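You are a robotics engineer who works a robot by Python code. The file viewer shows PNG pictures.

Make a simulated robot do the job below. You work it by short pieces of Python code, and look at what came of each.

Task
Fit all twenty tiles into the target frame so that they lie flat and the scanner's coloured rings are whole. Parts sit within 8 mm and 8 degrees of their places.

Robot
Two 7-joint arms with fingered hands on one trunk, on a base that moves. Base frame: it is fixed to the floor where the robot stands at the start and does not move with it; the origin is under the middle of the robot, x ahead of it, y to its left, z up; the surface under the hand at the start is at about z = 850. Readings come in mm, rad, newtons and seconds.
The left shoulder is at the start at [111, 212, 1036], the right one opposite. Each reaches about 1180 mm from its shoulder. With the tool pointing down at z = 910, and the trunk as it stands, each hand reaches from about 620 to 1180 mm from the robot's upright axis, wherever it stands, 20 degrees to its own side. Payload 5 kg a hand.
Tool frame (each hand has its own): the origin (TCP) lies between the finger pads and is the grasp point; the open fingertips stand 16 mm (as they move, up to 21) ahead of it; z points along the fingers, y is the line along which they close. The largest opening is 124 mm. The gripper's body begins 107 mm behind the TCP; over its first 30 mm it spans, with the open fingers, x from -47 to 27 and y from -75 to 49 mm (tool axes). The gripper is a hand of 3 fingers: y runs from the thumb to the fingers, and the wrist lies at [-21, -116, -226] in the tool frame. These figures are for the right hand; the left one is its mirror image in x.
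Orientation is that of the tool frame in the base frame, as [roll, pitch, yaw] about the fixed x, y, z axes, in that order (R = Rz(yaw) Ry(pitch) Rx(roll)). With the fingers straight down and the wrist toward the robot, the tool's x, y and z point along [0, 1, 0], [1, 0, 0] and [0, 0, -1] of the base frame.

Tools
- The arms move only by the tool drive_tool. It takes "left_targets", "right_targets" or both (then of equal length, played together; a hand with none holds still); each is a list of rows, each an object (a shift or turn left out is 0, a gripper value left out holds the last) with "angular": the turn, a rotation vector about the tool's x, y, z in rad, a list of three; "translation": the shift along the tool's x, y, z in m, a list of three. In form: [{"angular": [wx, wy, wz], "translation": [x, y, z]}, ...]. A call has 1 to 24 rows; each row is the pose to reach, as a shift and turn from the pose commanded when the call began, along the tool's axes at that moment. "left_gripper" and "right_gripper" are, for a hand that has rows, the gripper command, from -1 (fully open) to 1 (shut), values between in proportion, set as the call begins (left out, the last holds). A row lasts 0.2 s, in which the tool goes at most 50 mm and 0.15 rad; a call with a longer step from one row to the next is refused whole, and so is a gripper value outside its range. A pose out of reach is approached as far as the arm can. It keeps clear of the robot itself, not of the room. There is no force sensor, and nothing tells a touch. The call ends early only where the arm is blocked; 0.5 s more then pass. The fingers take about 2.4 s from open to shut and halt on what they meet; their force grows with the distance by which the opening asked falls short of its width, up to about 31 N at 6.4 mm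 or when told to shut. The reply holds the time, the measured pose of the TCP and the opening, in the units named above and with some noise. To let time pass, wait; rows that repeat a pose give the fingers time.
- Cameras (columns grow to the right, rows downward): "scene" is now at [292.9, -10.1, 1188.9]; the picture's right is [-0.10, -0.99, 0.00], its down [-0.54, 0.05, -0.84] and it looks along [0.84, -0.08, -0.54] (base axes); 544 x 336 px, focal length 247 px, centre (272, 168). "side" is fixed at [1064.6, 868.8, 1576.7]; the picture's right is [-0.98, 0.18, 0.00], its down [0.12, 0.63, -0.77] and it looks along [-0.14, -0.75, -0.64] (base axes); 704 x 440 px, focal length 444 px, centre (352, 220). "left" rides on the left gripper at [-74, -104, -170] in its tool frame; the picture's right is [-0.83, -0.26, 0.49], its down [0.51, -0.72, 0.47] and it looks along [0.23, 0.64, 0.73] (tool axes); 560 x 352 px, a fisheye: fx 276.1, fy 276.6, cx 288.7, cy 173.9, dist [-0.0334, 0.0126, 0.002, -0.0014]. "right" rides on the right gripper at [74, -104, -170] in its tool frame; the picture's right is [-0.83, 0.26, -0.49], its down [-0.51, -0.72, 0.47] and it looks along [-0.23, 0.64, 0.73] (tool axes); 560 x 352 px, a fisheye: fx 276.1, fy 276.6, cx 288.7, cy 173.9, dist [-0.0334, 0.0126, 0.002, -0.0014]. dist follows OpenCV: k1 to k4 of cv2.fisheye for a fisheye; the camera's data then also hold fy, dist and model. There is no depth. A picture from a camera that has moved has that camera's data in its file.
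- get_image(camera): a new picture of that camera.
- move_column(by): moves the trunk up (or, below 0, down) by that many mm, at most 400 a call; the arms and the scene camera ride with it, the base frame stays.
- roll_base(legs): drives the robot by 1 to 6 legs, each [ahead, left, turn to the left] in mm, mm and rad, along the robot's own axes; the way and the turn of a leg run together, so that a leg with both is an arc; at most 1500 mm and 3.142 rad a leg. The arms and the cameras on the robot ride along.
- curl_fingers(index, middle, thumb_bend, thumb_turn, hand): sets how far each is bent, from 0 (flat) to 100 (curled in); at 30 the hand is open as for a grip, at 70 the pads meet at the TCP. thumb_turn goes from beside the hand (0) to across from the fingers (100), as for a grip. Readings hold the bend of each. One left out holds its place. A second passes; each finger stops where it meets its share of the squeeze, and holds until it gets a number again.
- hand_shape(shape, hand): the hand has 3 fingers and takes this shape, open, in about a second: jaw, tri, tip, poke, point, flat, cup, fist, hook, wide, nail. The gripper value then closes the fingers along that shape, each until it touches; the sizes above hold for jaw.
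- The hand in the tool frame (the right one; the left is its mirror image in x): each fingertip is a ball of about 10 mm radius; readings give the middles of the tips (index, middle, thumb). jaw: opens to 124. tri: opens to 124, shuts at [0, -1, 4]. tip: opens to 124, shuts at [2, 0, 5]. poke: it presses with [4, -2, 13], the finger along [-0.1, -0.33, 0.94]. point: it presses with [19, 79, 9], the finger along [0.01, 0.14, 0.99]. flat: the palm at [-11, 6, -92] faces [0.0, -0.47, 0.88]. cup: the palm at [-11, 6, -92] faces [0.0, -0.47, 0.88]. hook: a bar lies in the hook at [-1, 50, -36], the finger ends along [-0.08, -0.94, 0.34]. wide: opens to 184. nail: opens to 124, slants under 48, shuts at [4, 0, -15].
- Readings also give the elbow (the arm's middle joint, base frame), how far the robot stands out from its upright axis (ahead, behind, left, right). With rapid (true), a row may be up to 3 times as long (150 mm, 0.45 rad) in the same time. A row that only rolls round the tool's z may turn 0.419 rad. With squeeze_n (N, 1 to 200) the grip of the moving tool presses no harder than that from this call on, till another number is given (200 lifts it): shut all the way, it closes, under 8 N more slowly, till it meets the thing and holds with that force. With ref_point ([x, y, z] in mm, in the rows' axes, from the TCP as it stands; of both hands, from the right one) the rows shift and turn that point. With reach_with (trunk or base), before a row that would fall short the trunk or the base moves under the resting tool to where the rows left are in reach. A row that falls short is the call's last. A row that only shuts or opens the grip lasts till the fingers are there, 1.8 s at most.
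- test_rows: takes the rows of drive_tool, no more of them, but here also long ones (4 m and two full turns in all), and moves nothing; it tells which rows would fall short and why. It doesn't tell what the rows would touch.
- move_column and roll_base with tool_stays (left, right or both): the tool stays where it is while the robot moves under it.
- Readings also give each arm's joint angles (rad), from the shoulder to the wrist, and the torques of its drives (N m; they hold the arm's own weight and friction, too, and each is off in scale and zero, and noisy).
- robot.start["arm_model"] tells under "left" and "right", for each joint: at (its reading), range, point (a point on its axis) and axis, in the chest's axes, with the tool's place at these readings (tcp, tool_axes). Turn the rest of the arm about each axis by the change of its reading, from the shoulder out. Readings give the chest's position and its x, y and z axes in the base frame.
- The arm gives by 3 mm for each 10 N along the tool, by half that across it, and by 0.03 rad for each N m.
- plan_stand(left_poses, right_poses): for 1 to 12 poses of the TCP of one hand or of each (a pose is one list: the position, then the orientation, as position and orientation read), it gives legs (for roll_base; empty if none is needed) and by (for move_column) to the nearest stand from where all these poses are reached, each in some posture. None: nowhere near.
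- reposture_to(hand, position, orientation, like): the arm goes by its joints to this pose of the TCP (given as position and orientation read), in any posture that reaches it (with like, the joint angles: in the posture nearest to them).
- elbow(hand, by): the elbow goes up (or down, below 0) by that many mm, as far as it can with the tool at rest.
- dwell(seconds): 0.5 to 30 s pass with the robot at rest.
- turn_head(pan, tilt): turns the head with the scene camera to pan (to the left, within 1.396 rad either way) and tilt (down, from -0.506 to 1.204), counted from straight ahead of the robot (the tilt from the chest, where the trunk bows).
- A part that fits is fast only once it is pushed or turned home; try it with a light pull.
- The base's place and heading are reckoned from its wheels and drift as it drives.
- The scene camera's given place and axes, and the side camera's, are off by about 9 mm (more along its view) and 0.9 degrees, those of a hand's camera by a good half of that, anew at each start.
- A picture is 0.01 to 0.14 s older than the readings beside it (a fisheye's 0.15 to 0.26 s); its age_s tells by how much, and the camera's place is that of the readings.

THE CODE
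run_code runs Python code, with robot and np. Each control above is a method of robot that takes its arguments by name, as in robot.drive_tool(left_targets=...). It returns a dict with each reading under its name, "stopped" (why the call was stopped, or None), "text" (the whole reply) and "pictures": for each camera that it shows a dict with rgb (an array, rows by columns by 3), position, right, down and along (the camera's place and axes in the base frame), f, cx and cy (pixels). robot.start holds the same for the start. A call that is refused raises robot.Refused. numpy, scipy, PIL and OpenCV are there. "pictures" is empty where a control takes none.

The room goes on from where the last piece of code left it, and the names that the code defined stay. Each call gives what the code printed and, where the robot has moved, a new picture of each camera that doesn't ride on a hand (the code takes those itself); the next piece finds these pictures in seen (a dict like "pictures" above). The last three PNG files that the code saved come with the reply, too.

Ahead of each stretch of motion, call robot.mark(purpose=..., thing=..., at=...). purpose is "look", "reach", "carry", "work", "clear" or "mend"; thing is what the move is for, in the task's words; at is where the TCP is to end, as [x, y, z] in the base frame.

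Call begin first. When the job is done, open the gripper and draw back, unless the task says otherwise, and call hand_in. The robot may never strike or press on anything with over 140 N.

Request:
begin()

```text
The code runs in /workdir/runs/start0.
clock: 0.0
left_position: [732.0, 394.7, 1090.9]
left_orientation: [3.14, -0.001, 1.571]
left_opening: 123.6
left_shape: jaw
left_bend: [30.0, 30.0, 30.0, 97.0]
left_fingertips: [[-8.2, 71.2, 3.8], [16.0, 71.7, 5.6], [-0.2, -72.2, 2.6]]
left_joint angles: [1.871, 0.873, -0.325, 1.847, 1.051, -2.011, 0.464]
left_joint torques: [46.2, 4.57, 7.42, 3.32, -0.11, 1.1, -0.26]
left_elbow: [416.7, 571.5, 952.6]
right_position: [630.1, -288.1, 1087.2]
right_orientation: [3.141, 0.001, 1.571]
right_opening: 123.6
right_shape: jaw
right_bend: [30.0, 30.0, 30.0, 97.0]
right_fingertips: [[8.6, 70.7, 4.4], [-15.9, 72.2, 5.3], [-0.4, -71.6, 1.3]]
right_joint angles: [2.021, 0.986, -0.555, 2.155, -1.833, 1.993, -2.264]
right_joint torques: [36.99, 4.38, 6.86, -4.46, -0.68, -1.26, -0.06]
right_elbow: [388.8, -603.0, 1000.7]
trunk travel left (down, up): [-225.0, 338.0]
robot x, y, heading: [-0.3, -1.8, 0.005]
stands out: [827.0, 302.0, 666.0, 697.0]
chest position: [94.4, -1.7, 1047.9]
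chest axes: [[0.7808, 0.0, -0.6248], [0.0, 1.0, 0.0], [0.6248, 0.0, 0.7808]]
head pan, tilt: [-0.101, 0.571]
at 0 s; pictures: scene, side
```

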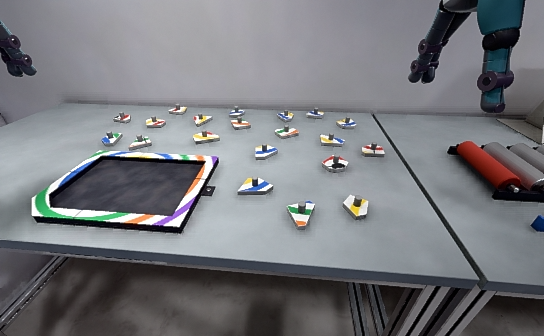

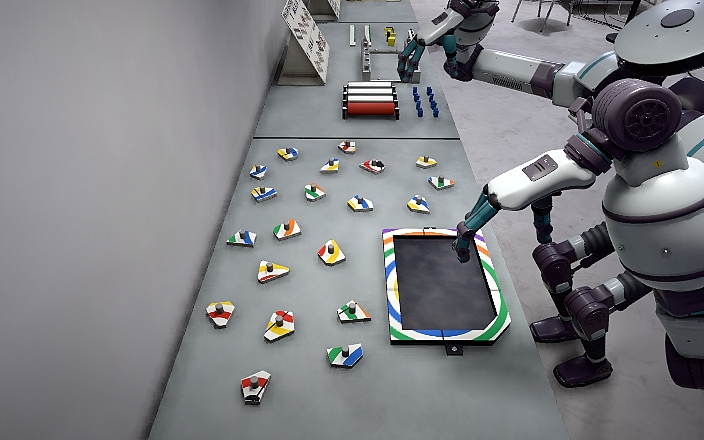

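```python
import cv2, os, json, pickle
from PIL import Image
print(os.getcwd())
print(robot.start.keys())
for k,v in robot.start.items():
    if k not in ('pictures','text'): print(k, v)
pics = {}
for c in ['scene','side','left','right']:
    r = robot.get_image(camera=c)
    p = r['pictures'][c]
    pics[c]=p
    print(c, {k:v for k,v in p.items() if k!='rgb'}, p['rgb'].shape)
def up(a,s): return cv2.resize(a,None,fx=s,fy=s,interpolation=cv2.INTER_CUBIC)
Image.fromarray(up(pics['side']['rgb'][120:420,180:540],4)).save('side.png')
Image.fromarray(np.vstack([up(pics['left']['rgb'],2),up(pics['right']['rgb'],2)])).save('hands.png')
Image.fromarray(up(pics['scene']['rgb'][80:260,10:410],4)).save('scene.png')
```

```text
/workdir/runs/start0
dict_keys(['stopped', 'text', 'clock', 'left_position', 'left_orientation', 'left_opening', 'left_shape', 'left_bend', 'left_fingertips', 'left_joint angles', 'left_joint torques', 'left_elbow', 'right_position', 'right_orientation', 'right_opening', 'right_shape', 'right_bend', 'right_fingertips', 'right_joint angles', 'right_joint torques', 'right_elbow', 'trunk travel left (down, up)', 'robot x, y, heading', 'stands out', 'chest position', 'chest axes', 'head pan, tilt', 'pictures', 'arm_model'])
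stopped None
clock 0.0
left_position [732.0, 394.7, 1090.9]
left_orientation [3.14, -0.001, 1.571]
left_opening 123.6
left_shape jaw
left_bend [30.0, 30.0, 30.0, 97.0]
left_fingertips [[-8.2, 71.2, 3.8], [16.0, 71.7, 5.6], [-0.2, -72.2, 2.6]]
left_joint angles [1.871, 0.873, -0.325, 1.847, 1.051, -2.011, 0.464]
left_joint torques [46.2, 4.57, 7.42, 3.32, -0.11, 1.1, -0.26]
left_elbow [416.7, 571.5, 952.6]
right_position [630.1, -288.1, 1087.2]
right_orientation [3.141, 0.001, 1.571]
right_opening 123.6
right_shape jaw
right_bend [30.0, 30.0, 30.0, 97.0]
right_fingertips [[8.6, 70.7, 4.4], [-15.9, 72.2, 5.3], [-0.4, -71.6, 1.3]]
right_joint angles [2.021, 0.986, -0.555, 2.155, -1.833, 1.993, -2.264]
right_joint torques [36.99, 4.38, 6.86, -4.46, -0.68, -1.26, -0.06]
right_elbow [388.8, -603.0, 1000.7]
trunk travel left (down, up) [-225.0, 338.0]
robot x, y, heading [-0.3, -1.8, 0.005]
stands out [827.0, 302.0, 666.0, 697.0]
chest position [94.4, -1.7, 1047.9]
chest axes [[0.7808, 0.0, -0.6248], [0.0, 1.0, 0.0], [0.6248, 0.0, 0.7808]]
head pan, tilt [-0.101, 0.571]
arm_model {'left': {'at': [1.87029, 0.87319, -0.32463, 1.84726, 1.05121, -2.0101, 0.46461], 'range': [[-1.15192, 2.96706], [-0.40143, 2.56563], [-2.56563, 2.56563], [0.03491, 2.51327], [-2.86234, 2.86234], [-2.00713, 2.00713], [-3.00197, 3.00197]], 'point': [[20.0, 127.9, 0.0], [20.0, 211.7, 0.0], [108.1, 321.7, 27.2], [312.0, 571.0, 125.8], [302.8, 538.0, 267.5], [239.1, 416.0, 534.4], [292.4, 416.1, 520.8]], 'axis': [[0.0, -1.0, 0.0], [-0.2951, 0.0, 0.9555], [-0.6138, -0.7664, -0.1896], [0.7881, -0.6088, -0.0904], [0.2119, 0.4064, -0.8888], [-0.1103, -0.8937, -0.4349], [-0.969, -0.0007, 0.2471]], 'slides': [False, False, False, False, False, False, False], 'tcp': [470.5, 394.9, 430.8], 'tool_axes': [[-0.0005,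 1.0, 0.0007], [0.7805, -0.0001, 0.6252], [0.6252, 0.0009, -0.7805]]}, 'right': {'at': [2.02092, 0.98611, -0.55449, 2.15496, -1.8319, 1.99299, -2.26317], 'range': [[-1.15192, 2.96706], [-0.40143, 2.56563], [-2.56563, 2.56563], [0.03491, 2.51327], [-2.86234, 2.86234], [-2.00713, 2.00713], [-3.00197, 3.00197]], 'point': [[20.0, -128.0, 0.0], [20.0, -211.7, 0.0], [91.3, -331.4, 34.5], [258.6, -600.2, 149.2], [238.3, -520.2, 269.4], [162.3, -309.3, 469.2], [215.6, -309.3, 455.6]], 'axis': [[0.0, -1.0, 0.0], [0.4351, 0.0, -0.9004], [0.4969, -0.8339, 0.2401], [-0.8674, -0.4692, 0.1655], [-0.2529, 0.7023, 0.6654], [-0.19, 0.6383, -0.7459], [0.969, -0.0003, -0.2471]], 'slides': [False, False, False, False, False, False, False], 'tcp': [393.7, -288.1, 365.6], 'tool_axes': [[0.0003, 1.0, -0.0002], [0.7805, -0.0001, 0.6252], [0.6252, -0.0003, -0.7805]]}}
scene {'position': array([ 292.9,  -10.1, 1188.9]), 'right': array([-0.1007, -0.9949,  0.    ]), 'down': array([-0.5371,  0.0544, -0.8418]), 'along': array([ 0.8375, -0.0848, -0.5398]), 'f': 247.1, 'cx': 272.0, 'cy': 168.0, 'age_s': 0.097} (336, 544, 3)
side {'position': array([1064.6,  868.8, 1576.7]), 'right': array([-0.9839,  0.1788,  0.    ]), 'down': array([ 0.115 ,  0.6328, -0.7657]), 'along': array([-0.1369, -0.7534, -0.6432]), 'f': 444.5, 'cx': 352.0, 'cy': 220.0, 'age_s': 0.097} (440, 704, 3)
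left {'position': array([ 627.2,  321.1, 1259.9]), 'right': array([-0.2613, -0.83  , -0.4928]), 'down': array([-0.7213,  0.5072, -0.4718]), 'along': array([ 0.6414,  0.2322, -0.7312]), 'f': 276.1, 'cx': 288.7, 'cy': 173.9, 'fy': 276.6, 'dist': array([-0.0334,  0.0126,  0.002 , -0.0014]), 'model': 'fisheye', 'age_s': 0.216} (352, 560, 3)
right {'position': array([ 527. , -213.1, 1257.7]), 'right': array([ 0.261 , -0.8305,  0.4922]), 'down': array([-0.7222, -0.5063, -0.4713]), 'along': array([ 0.6406, -0.2324, -0.7319]), 'f': 276.1, 'cx': 288.7, 'cy': 173.9, 'fy': 276.6, 'dist': array([-0.0334,  0.0126,  0.002 , -0.0014]), 'model': 'fisheye', 'age_s': 0.212} (352, 560, 3)
at 0 s; pictures: side.png, hands.png, scene.png
```

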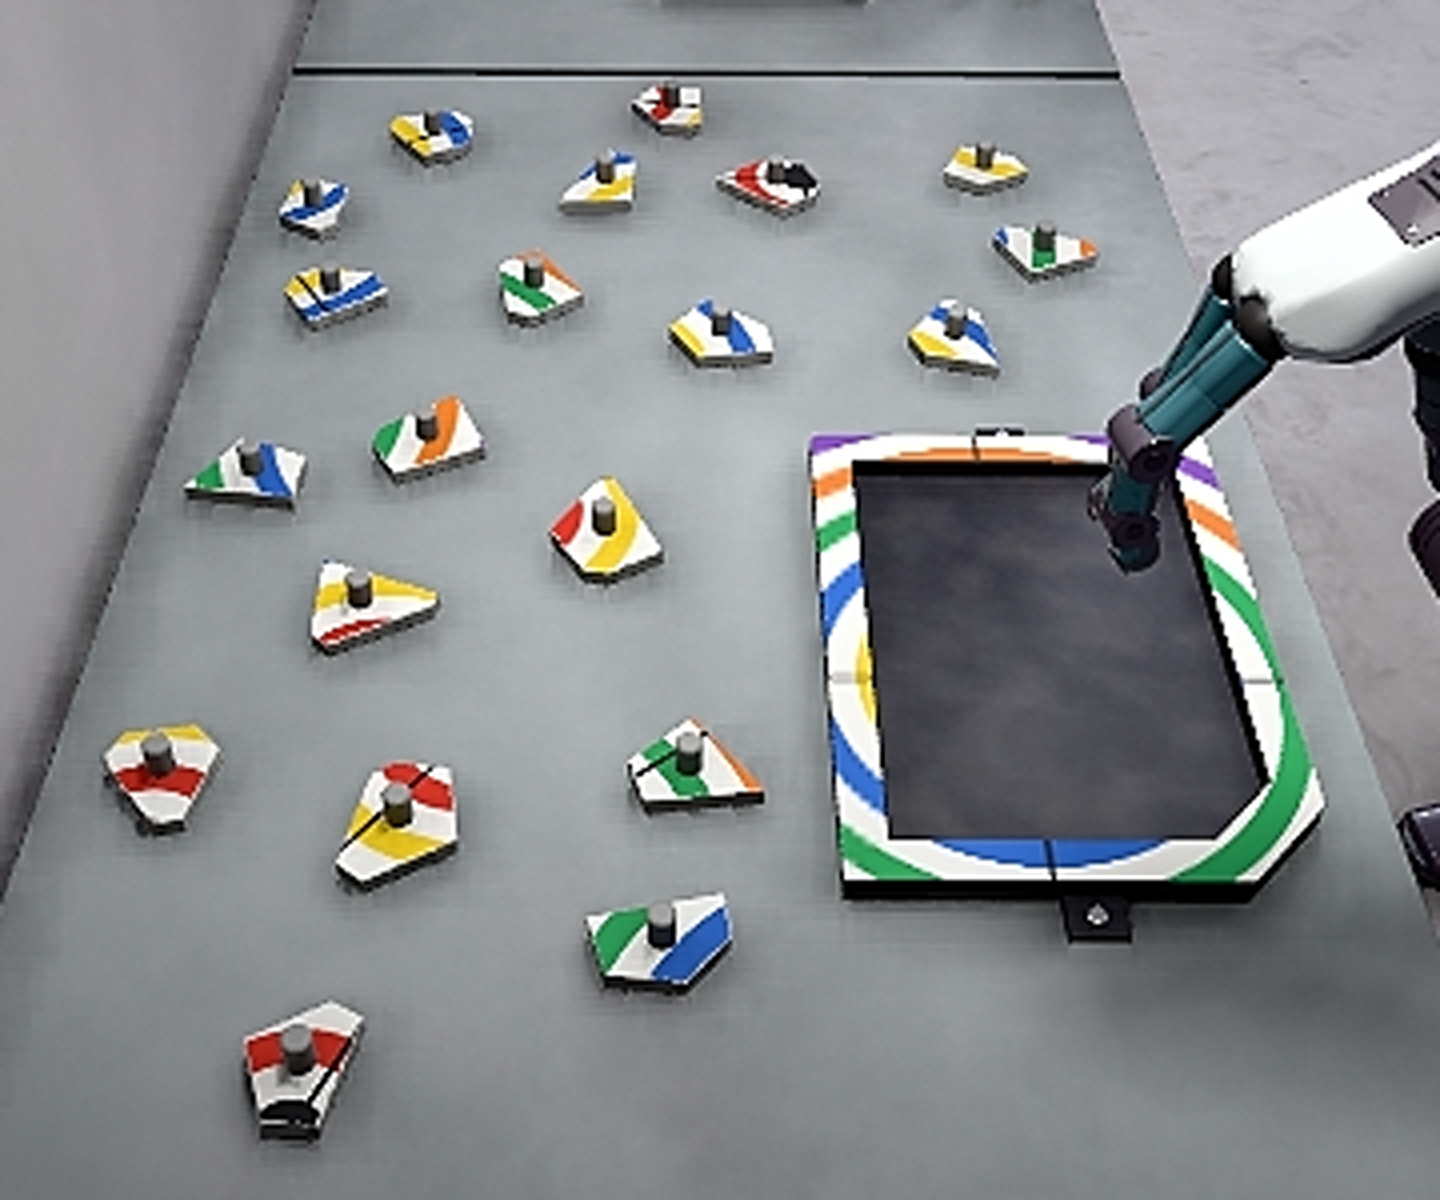

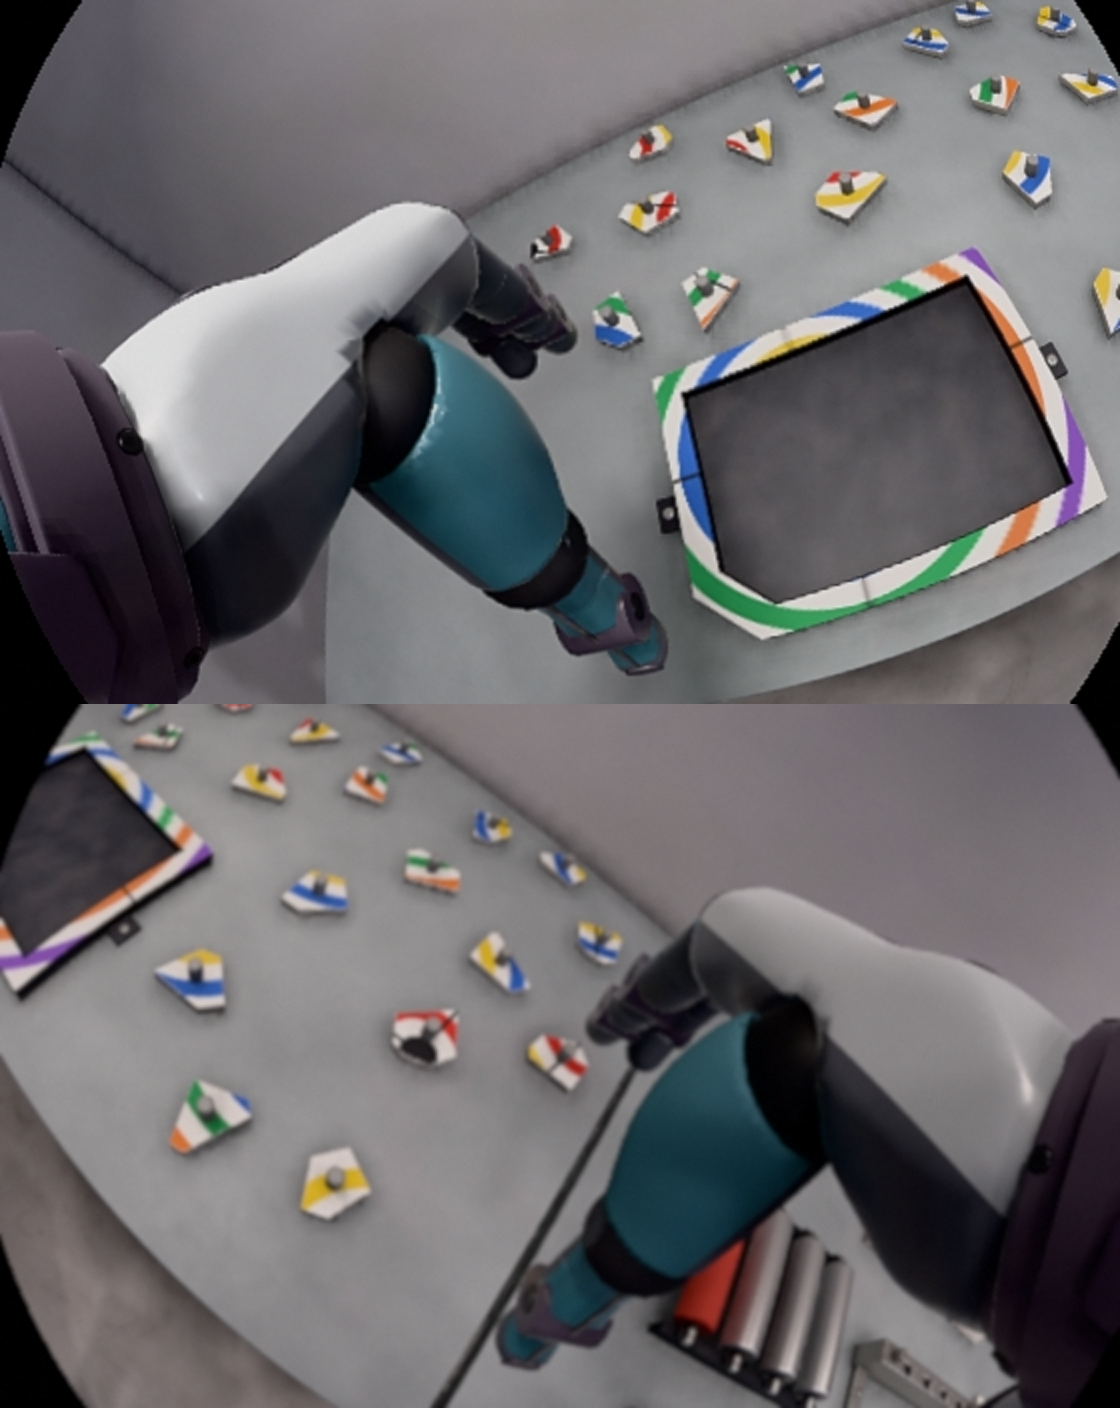

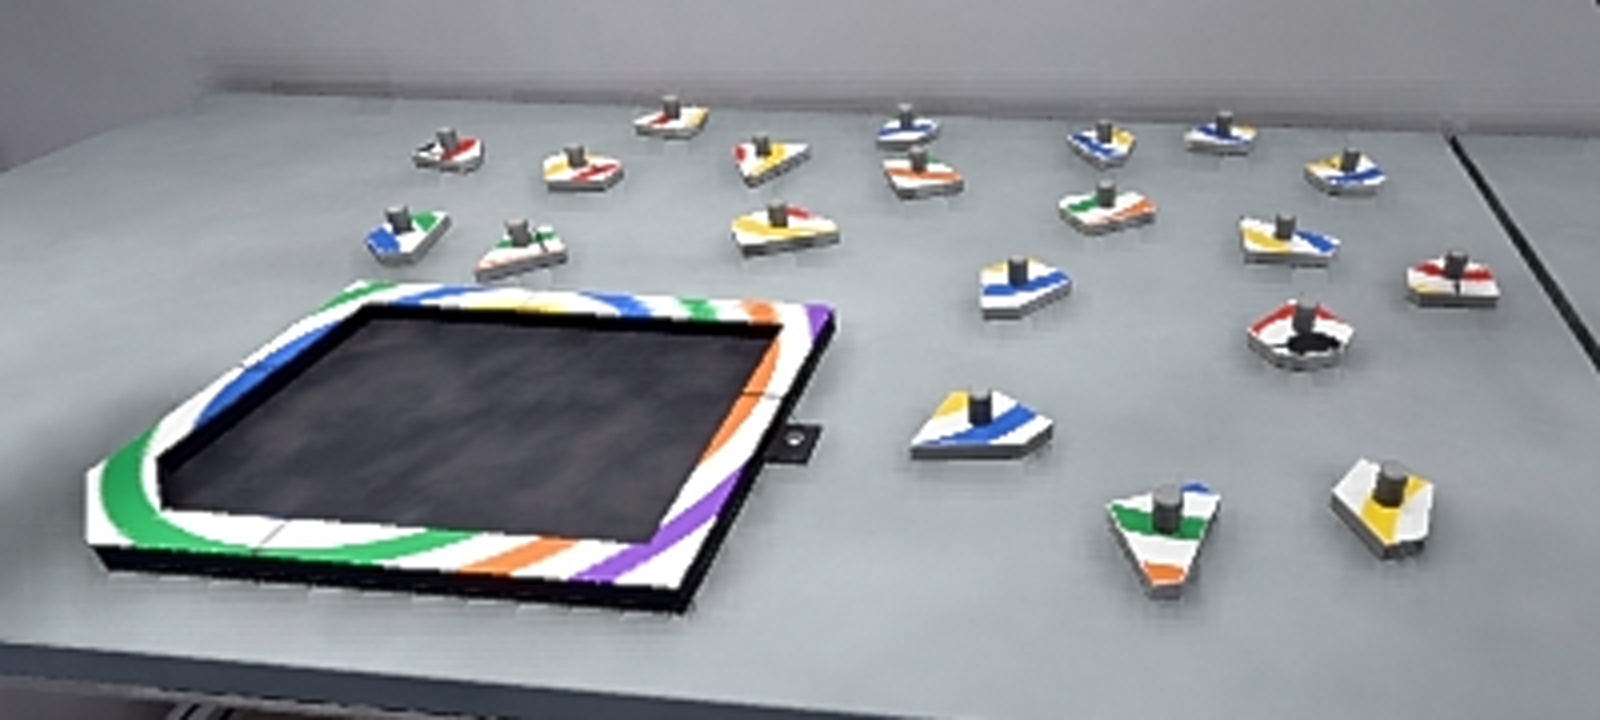

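```python
from scipy.spatial.transform import Rotation as Rot
from scipy.optimize import least_squares
def grab(c,n=1):
    acc=None
    for i in range(n):
        r=robot.get_image(camera=c); p=r['pictures'][c]
        a=p['rgb'].astype(np.float32)
        acc=a if acc is None else acc+a
    q=dict(p); q['rgb']=acc/n; q['reading']={k:v for k,v in r.items() if k not in('pictures','text')}
    return q
def camR(p):
    R=np.array([p['right'],p['down'],p['along']],float).T
    U,_,Vt=np.linalg.svd(R); return U@Vt
def mkcam(p):
    return dict(R=camR(p),t=np.array(p['position'],float),f=p['f'],fy=p.get('fy',p['f']),cx=p['cx'],cy=p['cy'],dist=p.get('dist'))
def proj(c,P):
    P=np.asarray(P,float); Q=(P-c['t'])@c['R']
    if c['dist'] is None:
        return np.stack([c['f']*Q[...,0]/Q[...,2]+c['cx'],c['fy']*Q[...,1]/Q[...,2]+c['cy']],-1)
    r=np.hypot(Q[...,0],Q[...,1]); th=np.arctan2(r,Q[...,2]); k=c['dist']
    td=th*(1+k[0]*th**2+k[1]*th**4+k[2]*th**6+k[3]*th**8); s=td/np.maximum(r,1e-9)
    return np.stack([c['f']*s*Q[...,0]+c['cx'],c['fy']*s*Q[...,1]+c['cy']],-1)
def ray(c,uv):
    uv=np.asarray(uv,float); x=(uv[...,0]-c['cx'])/c['f']; y=(uv[...,1]-c['cy'])/c['fy']
    if c['dist'] is None: d=np.stack([x,y,np.ones_like(x)],-1)
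    else:
        td=np.hypot(x,y); th=td.copy(); k=c['dist']
        for i in range(10): th=td/(1+k[0]*th**2+k[1]*th**4+k[2]*th**6+k[3]*th**8)
        s=np.sin(th)/np.maximum(td,1e-9); d=np.stack([x*s,y*s,np.cos(th)],-1)
    d=d/np.linalg.norm(d,axis=-1,keepdims=True); return d@c['R'].T
def hit(c,uv,z):
    d=ray(c,uv); s=(z-c['t'][2])/d[...,2]; return c['t']+d*s[...,None]
def topview(img,c,z,x0,x1,y0,y1,s):
    # picture up = +x, picture left = +y
    xs=x1-(np.arange(int((x1-x0)*s))+.5)/s; ys=y1-(np.arange(int((y1-y0)*s))+.5)/s
    X,Y=np.meshgrid(xs,ys,indexing='ij'); uv=proj(c,np.stack([X,Y,np.full_like(X,z)],-1)).astype(np.float32)
    return cv2.remap(img,uv[...,0],uv[...,1],cv2.INTER_CUBIC)
def save(n,a): Image.fromarray(np.clip(a,0,255).astype(np.uint8)).save(n)
A0={c:grab(c,12) for c in ['scene','side','left','right']}
for c in A0: print(c, np.std(A0[c]['rgb']-pics[c]['rgb']), A0[c]['position'], A0[c]['reading']['clock'])
C0={c:mkcam(A0[c]) for c in A0}
tv={c:topview(A0[c]['rgb'],C0[c],862,500,1250,-300,600,1.0) for c in A0}
save('tv.png',np.vstack([np.hstack([tv['scene'],tv['side']]),np.hstack([tv['left'],tv['right']])]))
```

```text
Traceback (most recent call last):
  File "code2", line 41, in <module>
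    for c in A0: print(c, np.std(A0[c]['rgb']-pics[c]['rgb']), A0[c]['position'], A0[c]['reading']['clock'])
                                                                                  ~~~~~~~~~~~~~~~~^^^^^^^^^
KeyError: 'clock'
at 0 s; pictures: none, as the robot has not moved
```

```python
for c in A0: print(c, np.std(A0[c]['rgb']-pics[c]['rgb']), A0[c]['position'], A0[c]['reading'])
C0={c:mkcam(A0[c]) for c in A0}
tv={c:topview(A0[c]['rgb'],C0[c],862,500,1250,-300,600,1.0) for c in A0}
save('tv.png',np.vstack([np.hstack([tv['scene'],tv['side']]),np.hstack([tv['left'],tv['right']])]))
```

```text
scene 0.8110556 [ 292.9  -10.1 1188.9] {'stopped': None, 'taken': ''}
side 0.7920944 [1064.6  868.8 1576.7] {'stopped': None, 'taken': ''}
left 3.2139719 [ 627.2  321.1 1259.9] {'stopped': None, 'taken': ''}
right 2.8783226 [ 527.  -213.1 1257.7] {'stopped': None, 'taken': ''}
at 0 s; pictures: tv.png
```

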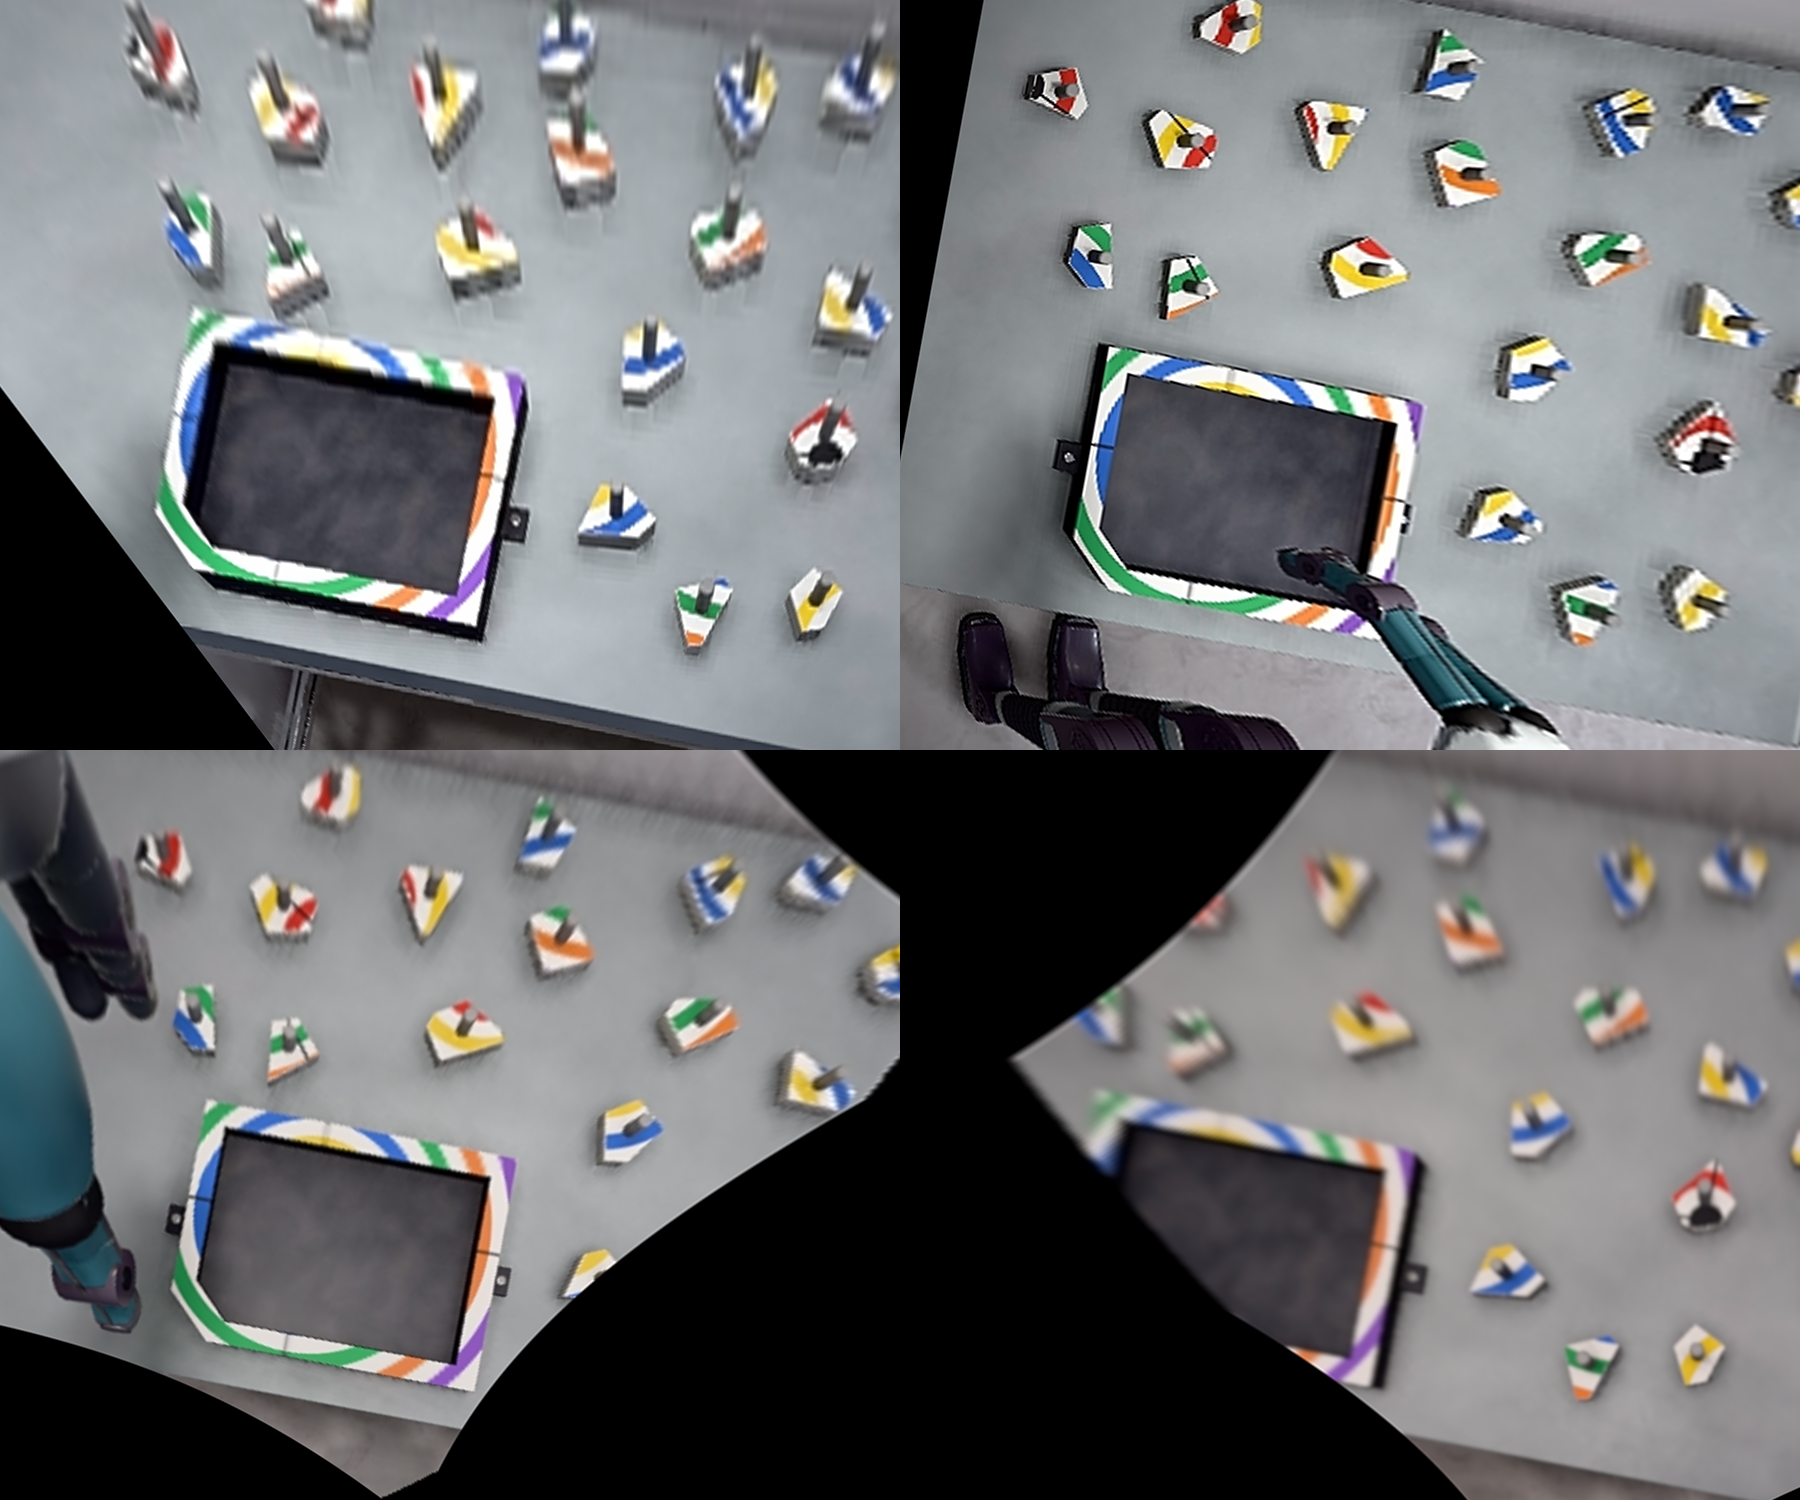

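```python
import time, sys, multiprocessing
print(multiprocessing.cpu_count(), sys.version)
for m in ['torch','numba','jax','matplotlib','shapely','skimage','sklearn']:
    try: __import__(m); print(m,'ok')
    except Exception as e: print(m,'no')
save('f_left.png',up(A0['left']['rgb'][110:330,310:560],6))
save('f_side.png',up(A0['side']['rgb'][215:365,370:525],8))
save('f_tv.png',topview(A0['left']['rgb'],C0['left'],862,590,920,60,460,4))
```

```text
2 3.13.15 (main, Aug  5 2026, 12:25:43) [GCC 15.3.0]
torch no
numba no
jax no
matplotlib no
shapely no
skimage no
sklearn no
at 0 s; pictures: f_left.png, f_side.png, f_tv.png
```

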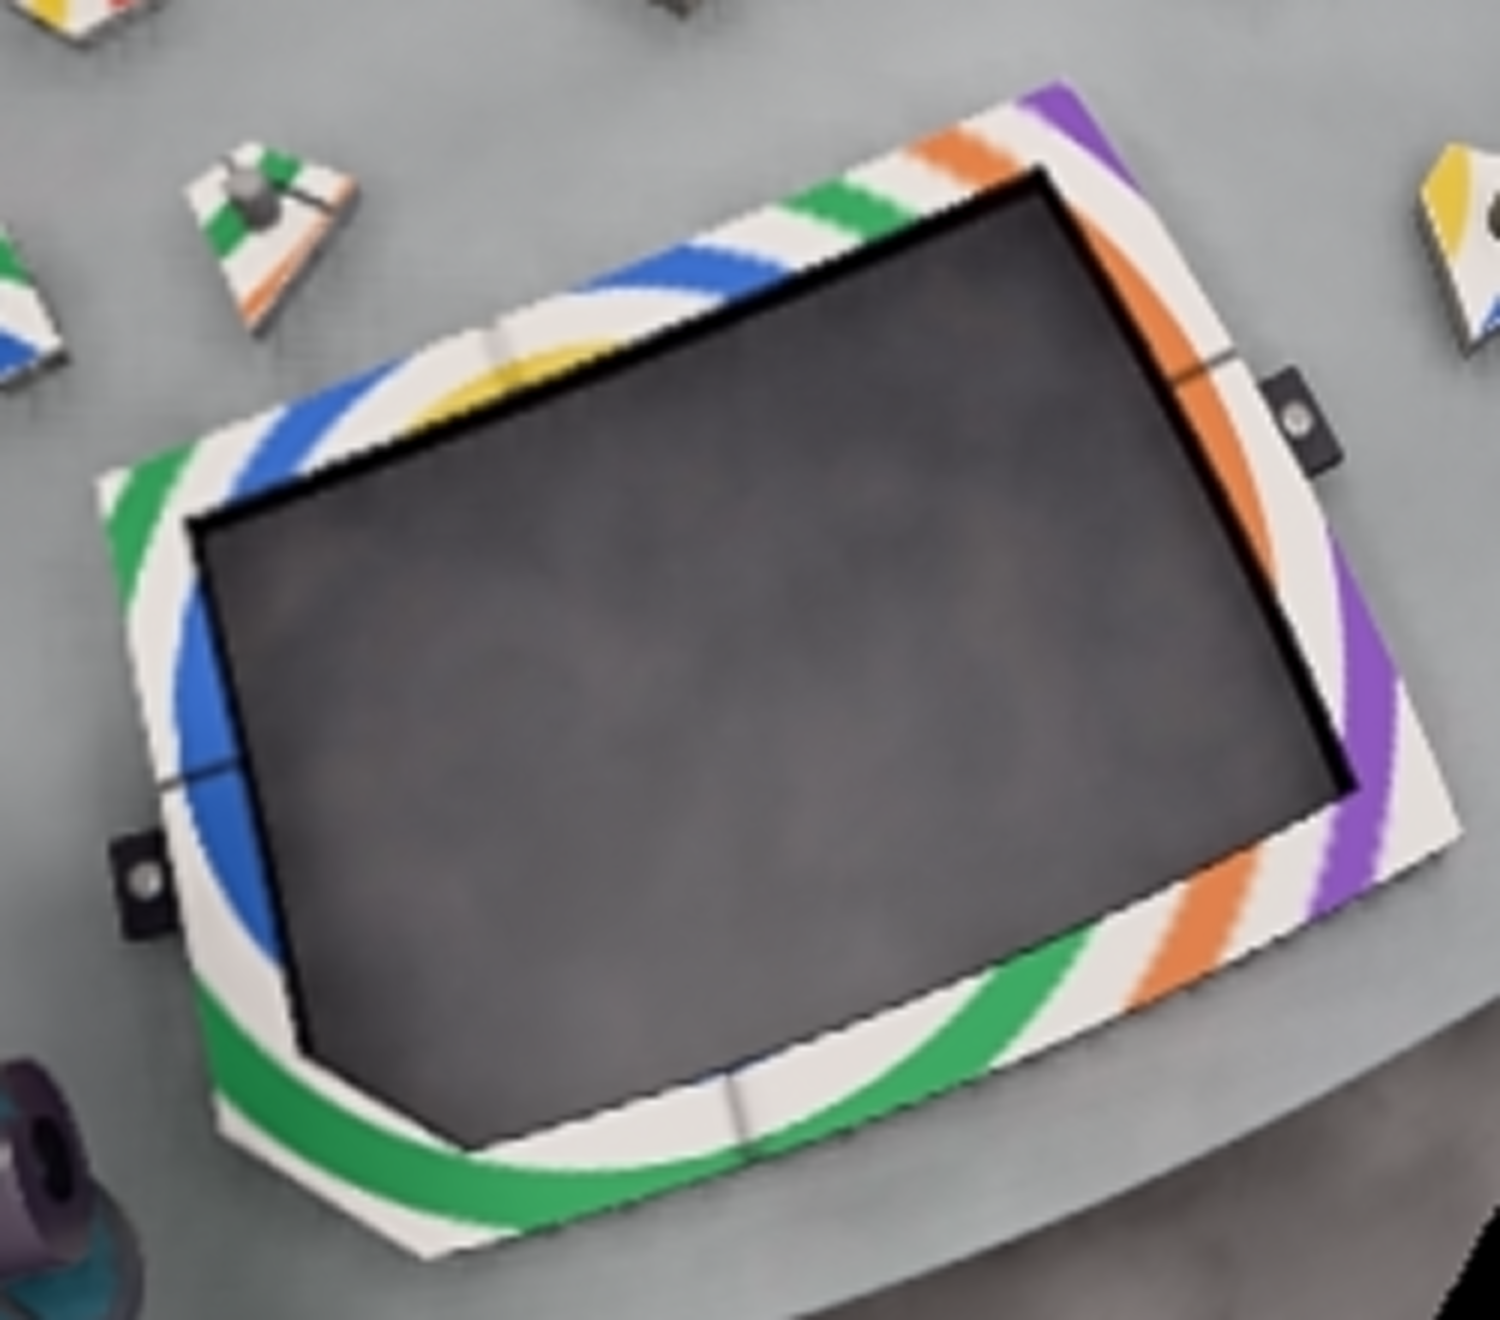

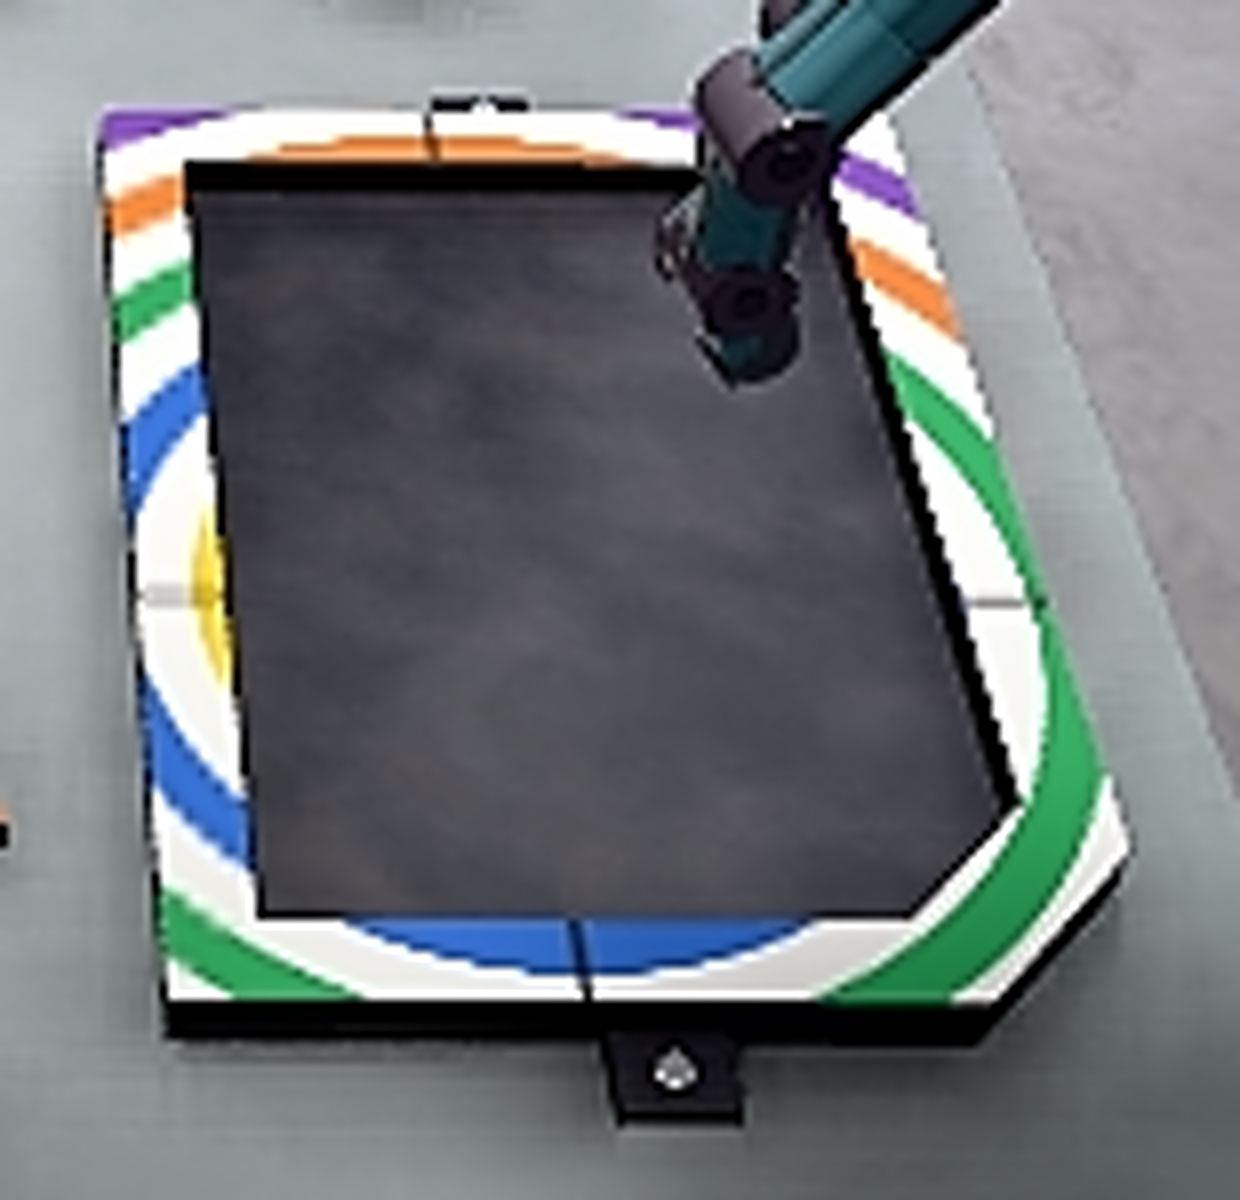

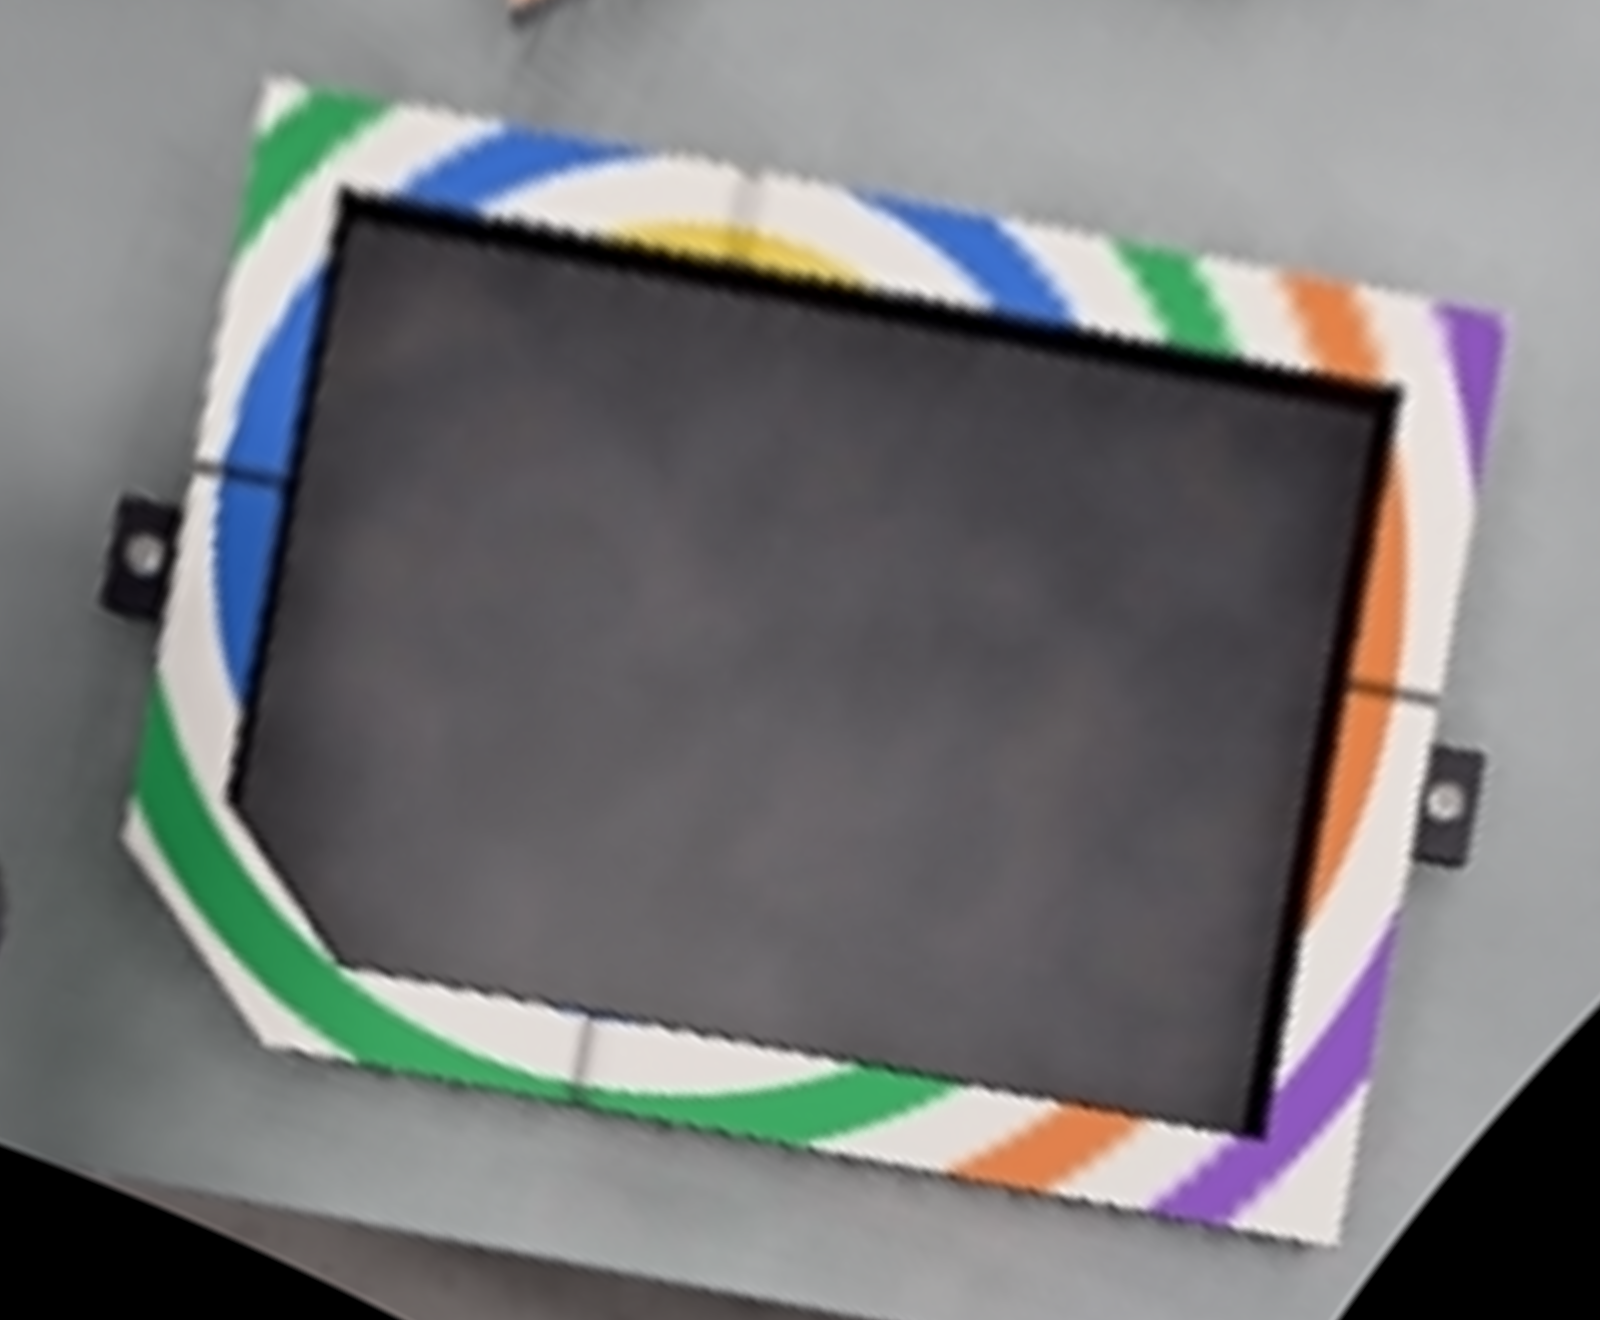

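```python
side_k=[(297,1036),(156,745),(397,792),(358,580),(250,450),(427,416),(330,270),(311,186),(432,115),(661,912),(689,742),(603,505),(533,262),(604,157),(721,313),(671,88),(777,163),(955,313),(1045,228),(984,149)]
scene_k=[(446,132),(671,99),(575,148),(763,139),(905,107),(918,149),(1105,124),(1225,114),(1351,152),(399,210),(517,224),(778,207),(1106,185),(1287,218),(1018,260),(1457,256),(1305,308),(980,394),(1168,494),(1390,470)]
left_k={0:(549,233),1:(648,134),2:(646,205),3:(752,131),4:(804,68),5:(864,98),6:(926,32),8:(1056,12),9:(611,313),10:(703,280),11:(846,180),12:(997,82),13:(1095,77),14:(1033,161)}
right_k={3:(314,724),4:(403,745),5:(370,776),6:(494,820),7:(566,860),8:(602,937),11:(263,770),12:(433,860),13:(503,955),14:(319,879),15:(563,1053),16:(431,1025),17:(195,965),18:(205,1104),19:(335,1176)}
obs=[]
def z2p(p,s,o): return np.array(o)+np.array(p)/s-0.5
for i,p in enumerate(side_k): obs.append(('side',i,z2p(p,4,(180,120))))
for i,p in enumerate(scene_k): obs.append(('scene',i,z2p(p,4,(10,80))))
for i,p in left_k.items(): obs.append(('left',i,z2p(p,2,(0,0))))
for i,p in right_k.items(): obs.append(('right',i,z2p(p,2,(0,-352))))
# frame corners 20..24 inner FL FR NR NL1 NL2, 25..29 outer
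for i,p in enumerate([(186,521),(1041,165),(1361,791),(468,1151),(300,1052),(95,478),(1064,78),(1464,832),(428,1259),(218,1128)]): obs.append(('left',20+i,z2p(p,6,(310,110))))
for i,p in {0:(260,917),1:(184,162),3:(910,917),4:(1022,802),5:(168,1000),6:(100,108),8:(995,1003),9:(1131,850)}.items(): obs.append(('side',20+i,z2p(p,8,(370,215))))
for i,p in enumerate([(368,304),(785,325),(652,543),(162,508),(156,460),(355,281),(835,305),(682,588),(86,542),(86,472)]): obs.append(('scene',20+i,z2p(p,4,(10,80))))
for i,p in {0:(85,748),1:(181,849),2:(25,955),7:(20,990)}.items(): obs.append(('right',20+i,z2p(p,2,(0,-352))))
names=['scene','side','left','right']
for c in ['scene','side']: C0[c]=mkcam(A0[c]); C0[c]['cx']-=.5; C0[c]['cy']-=.5
def corr(c,d):
    q=dict(c); q['t']=c['t']+c['R']@d[:3]; q['R']=c['R']@Rot.from_rotvec(d[3:6]).as_matrix(); return q
P0=np.zeros((30,2))
for c,i,uv in obs:
    if c in('side','scene'): P0[i]=hit(C0[c],uv,880 if i<20 else 862)[:2]
def res(x,ret=False):
    cs={c:corr(C0[c],x[6*j:6*j+6]) for j,c in enumerate(names)}
    P=np.c_[x[26:].reshape(30,2),np.r_[[x[24]]*20,[x[25]]*10]]
    r=[(proj(cs[c],P[i])-uv)/.5 for c,i,uv in obs]
    pr=[x[6*j:6*j+6]/(np.array([5,5,7,.009,.009,.009])*(1 if j<2 else .6)) for j in range(4)]
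    if ret: return cs,P,r
    return np.concatenate(r+pr)
s=least_squares(res,np.r_[np.zeros(24),880,862,P0.ravel()],loss='soft_l1',x_scale='jac')
C1,PP,r=res(s.x,True)
np.set_printoptions(precision=3,suppress=True,linewidth=160)
print(s.x[:24].reshape(4,6),s.x[24:26]); print(np.round(PP,1).tolist())
for c in names: print(c,np.std([q for q,o in zip(r,obs) if o[0]==c])*.5)
for a,b in [(20,21),(21,22),(22,23),(23,24),(24,20),(25,26),(26,27)]:
    d=PP[b]-PP[a]; print(a,b,np.hypot(*d[:2]),np.degrees(np.arctan2(d[1],d[0])))
zt=s.x[25]-2
def sheet(ids,z,S=4,H=55):
    rows=[]
    for i in ids:
        x,y=PP[i,:2]; row=[]
        for c in ['side','left','right','scene']:
            t=np.clip(topview(A0[c]['rgb'],C1[c],z,x-H,x+H,y-H,y+H,S),0,255).astype(np.uint8).copy()
            cv2.circle(t,(H*S,H*S),7*S,(255,0,255),1); cv2.putText(t,f'{i} {c}',(5,20),0,.7,(0,0,0),2); row.append(t)
        rows.append(np.hstack(row))
    return np.vstack(rows)
save('s0.png',sheet([0,9,10,11],zt)); save('s1.png',sheet([14,17,18,19],zt))
```

```text
[[-6.632  3.572 14.076 -0.005 -0.01  -0.006]
 [-2.873  2.099 10.172  0.004  0.005 -0.   ]
 [-1.5   -1.135 -2.945  0.009 -0.002 -0.007]
 [ 0.881  1.733 -3.179  0.007  0.006 -0.003]] [878.46  868.591]
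[[1152.6, 431.9, 878.5], [1218.1, 261.7, 878.5], [1103.1, 312.6, 878.5], [1115.2, 164.8, 878.5], [1173.4, 47.3, 878.5], [1069.3, 33.6, 878.5], [1122.3, -126.8, 878.5], [1132.4, -233.7, 878.5], [1039.6, -316.3, 878.5], [989.8, 399.9, 878.5], [961.0, 307.8, 878.5], [977.3, 132.3, 878.5], [988.2, -109.2, 878.5], [921.5, -228.7, 878.5], [875.9, -35.7, 878.5], [854.6, -322.8, 878.5], [801.7, -204.5, 878.5], [727.1, -6.7, 878.5], [637.9, -89.4, 878.5], [646.6, -198.2, 878.5], [875.1, 372.3, 868.6], [825.5, 108.8, 868.6], [638.9, 142.3, 868.6], [682.7, 373.0, 868.6], [721.5, 400.2, 868.6], [902.9, 391.8, 868.6], [844.7, 80.7, 868.6], [612.5, 123.5, 868.6], [662.3, 391.8, 868.6], [713.0, 426.5, 868.6]]
scene 0.36082082069835336
side 6.094591879149729
left 0.5243654200136996
right 0.6252150523088195
20 21 268.1087994210679 -100.65484427278795
21 22 189.54448076081462 169.81297175365023
22 23 234.777856153438 79.26693081143935
23 24 47.39727952904293 35.0027435361989
24 20 156.09262434468872 -10.294611367420723
25 26 316.54410002887647 -100.60124359495663
26 27 236.10959830077763 169.56050207694267
at 0 s; pictures: s0.png, s1.png
```

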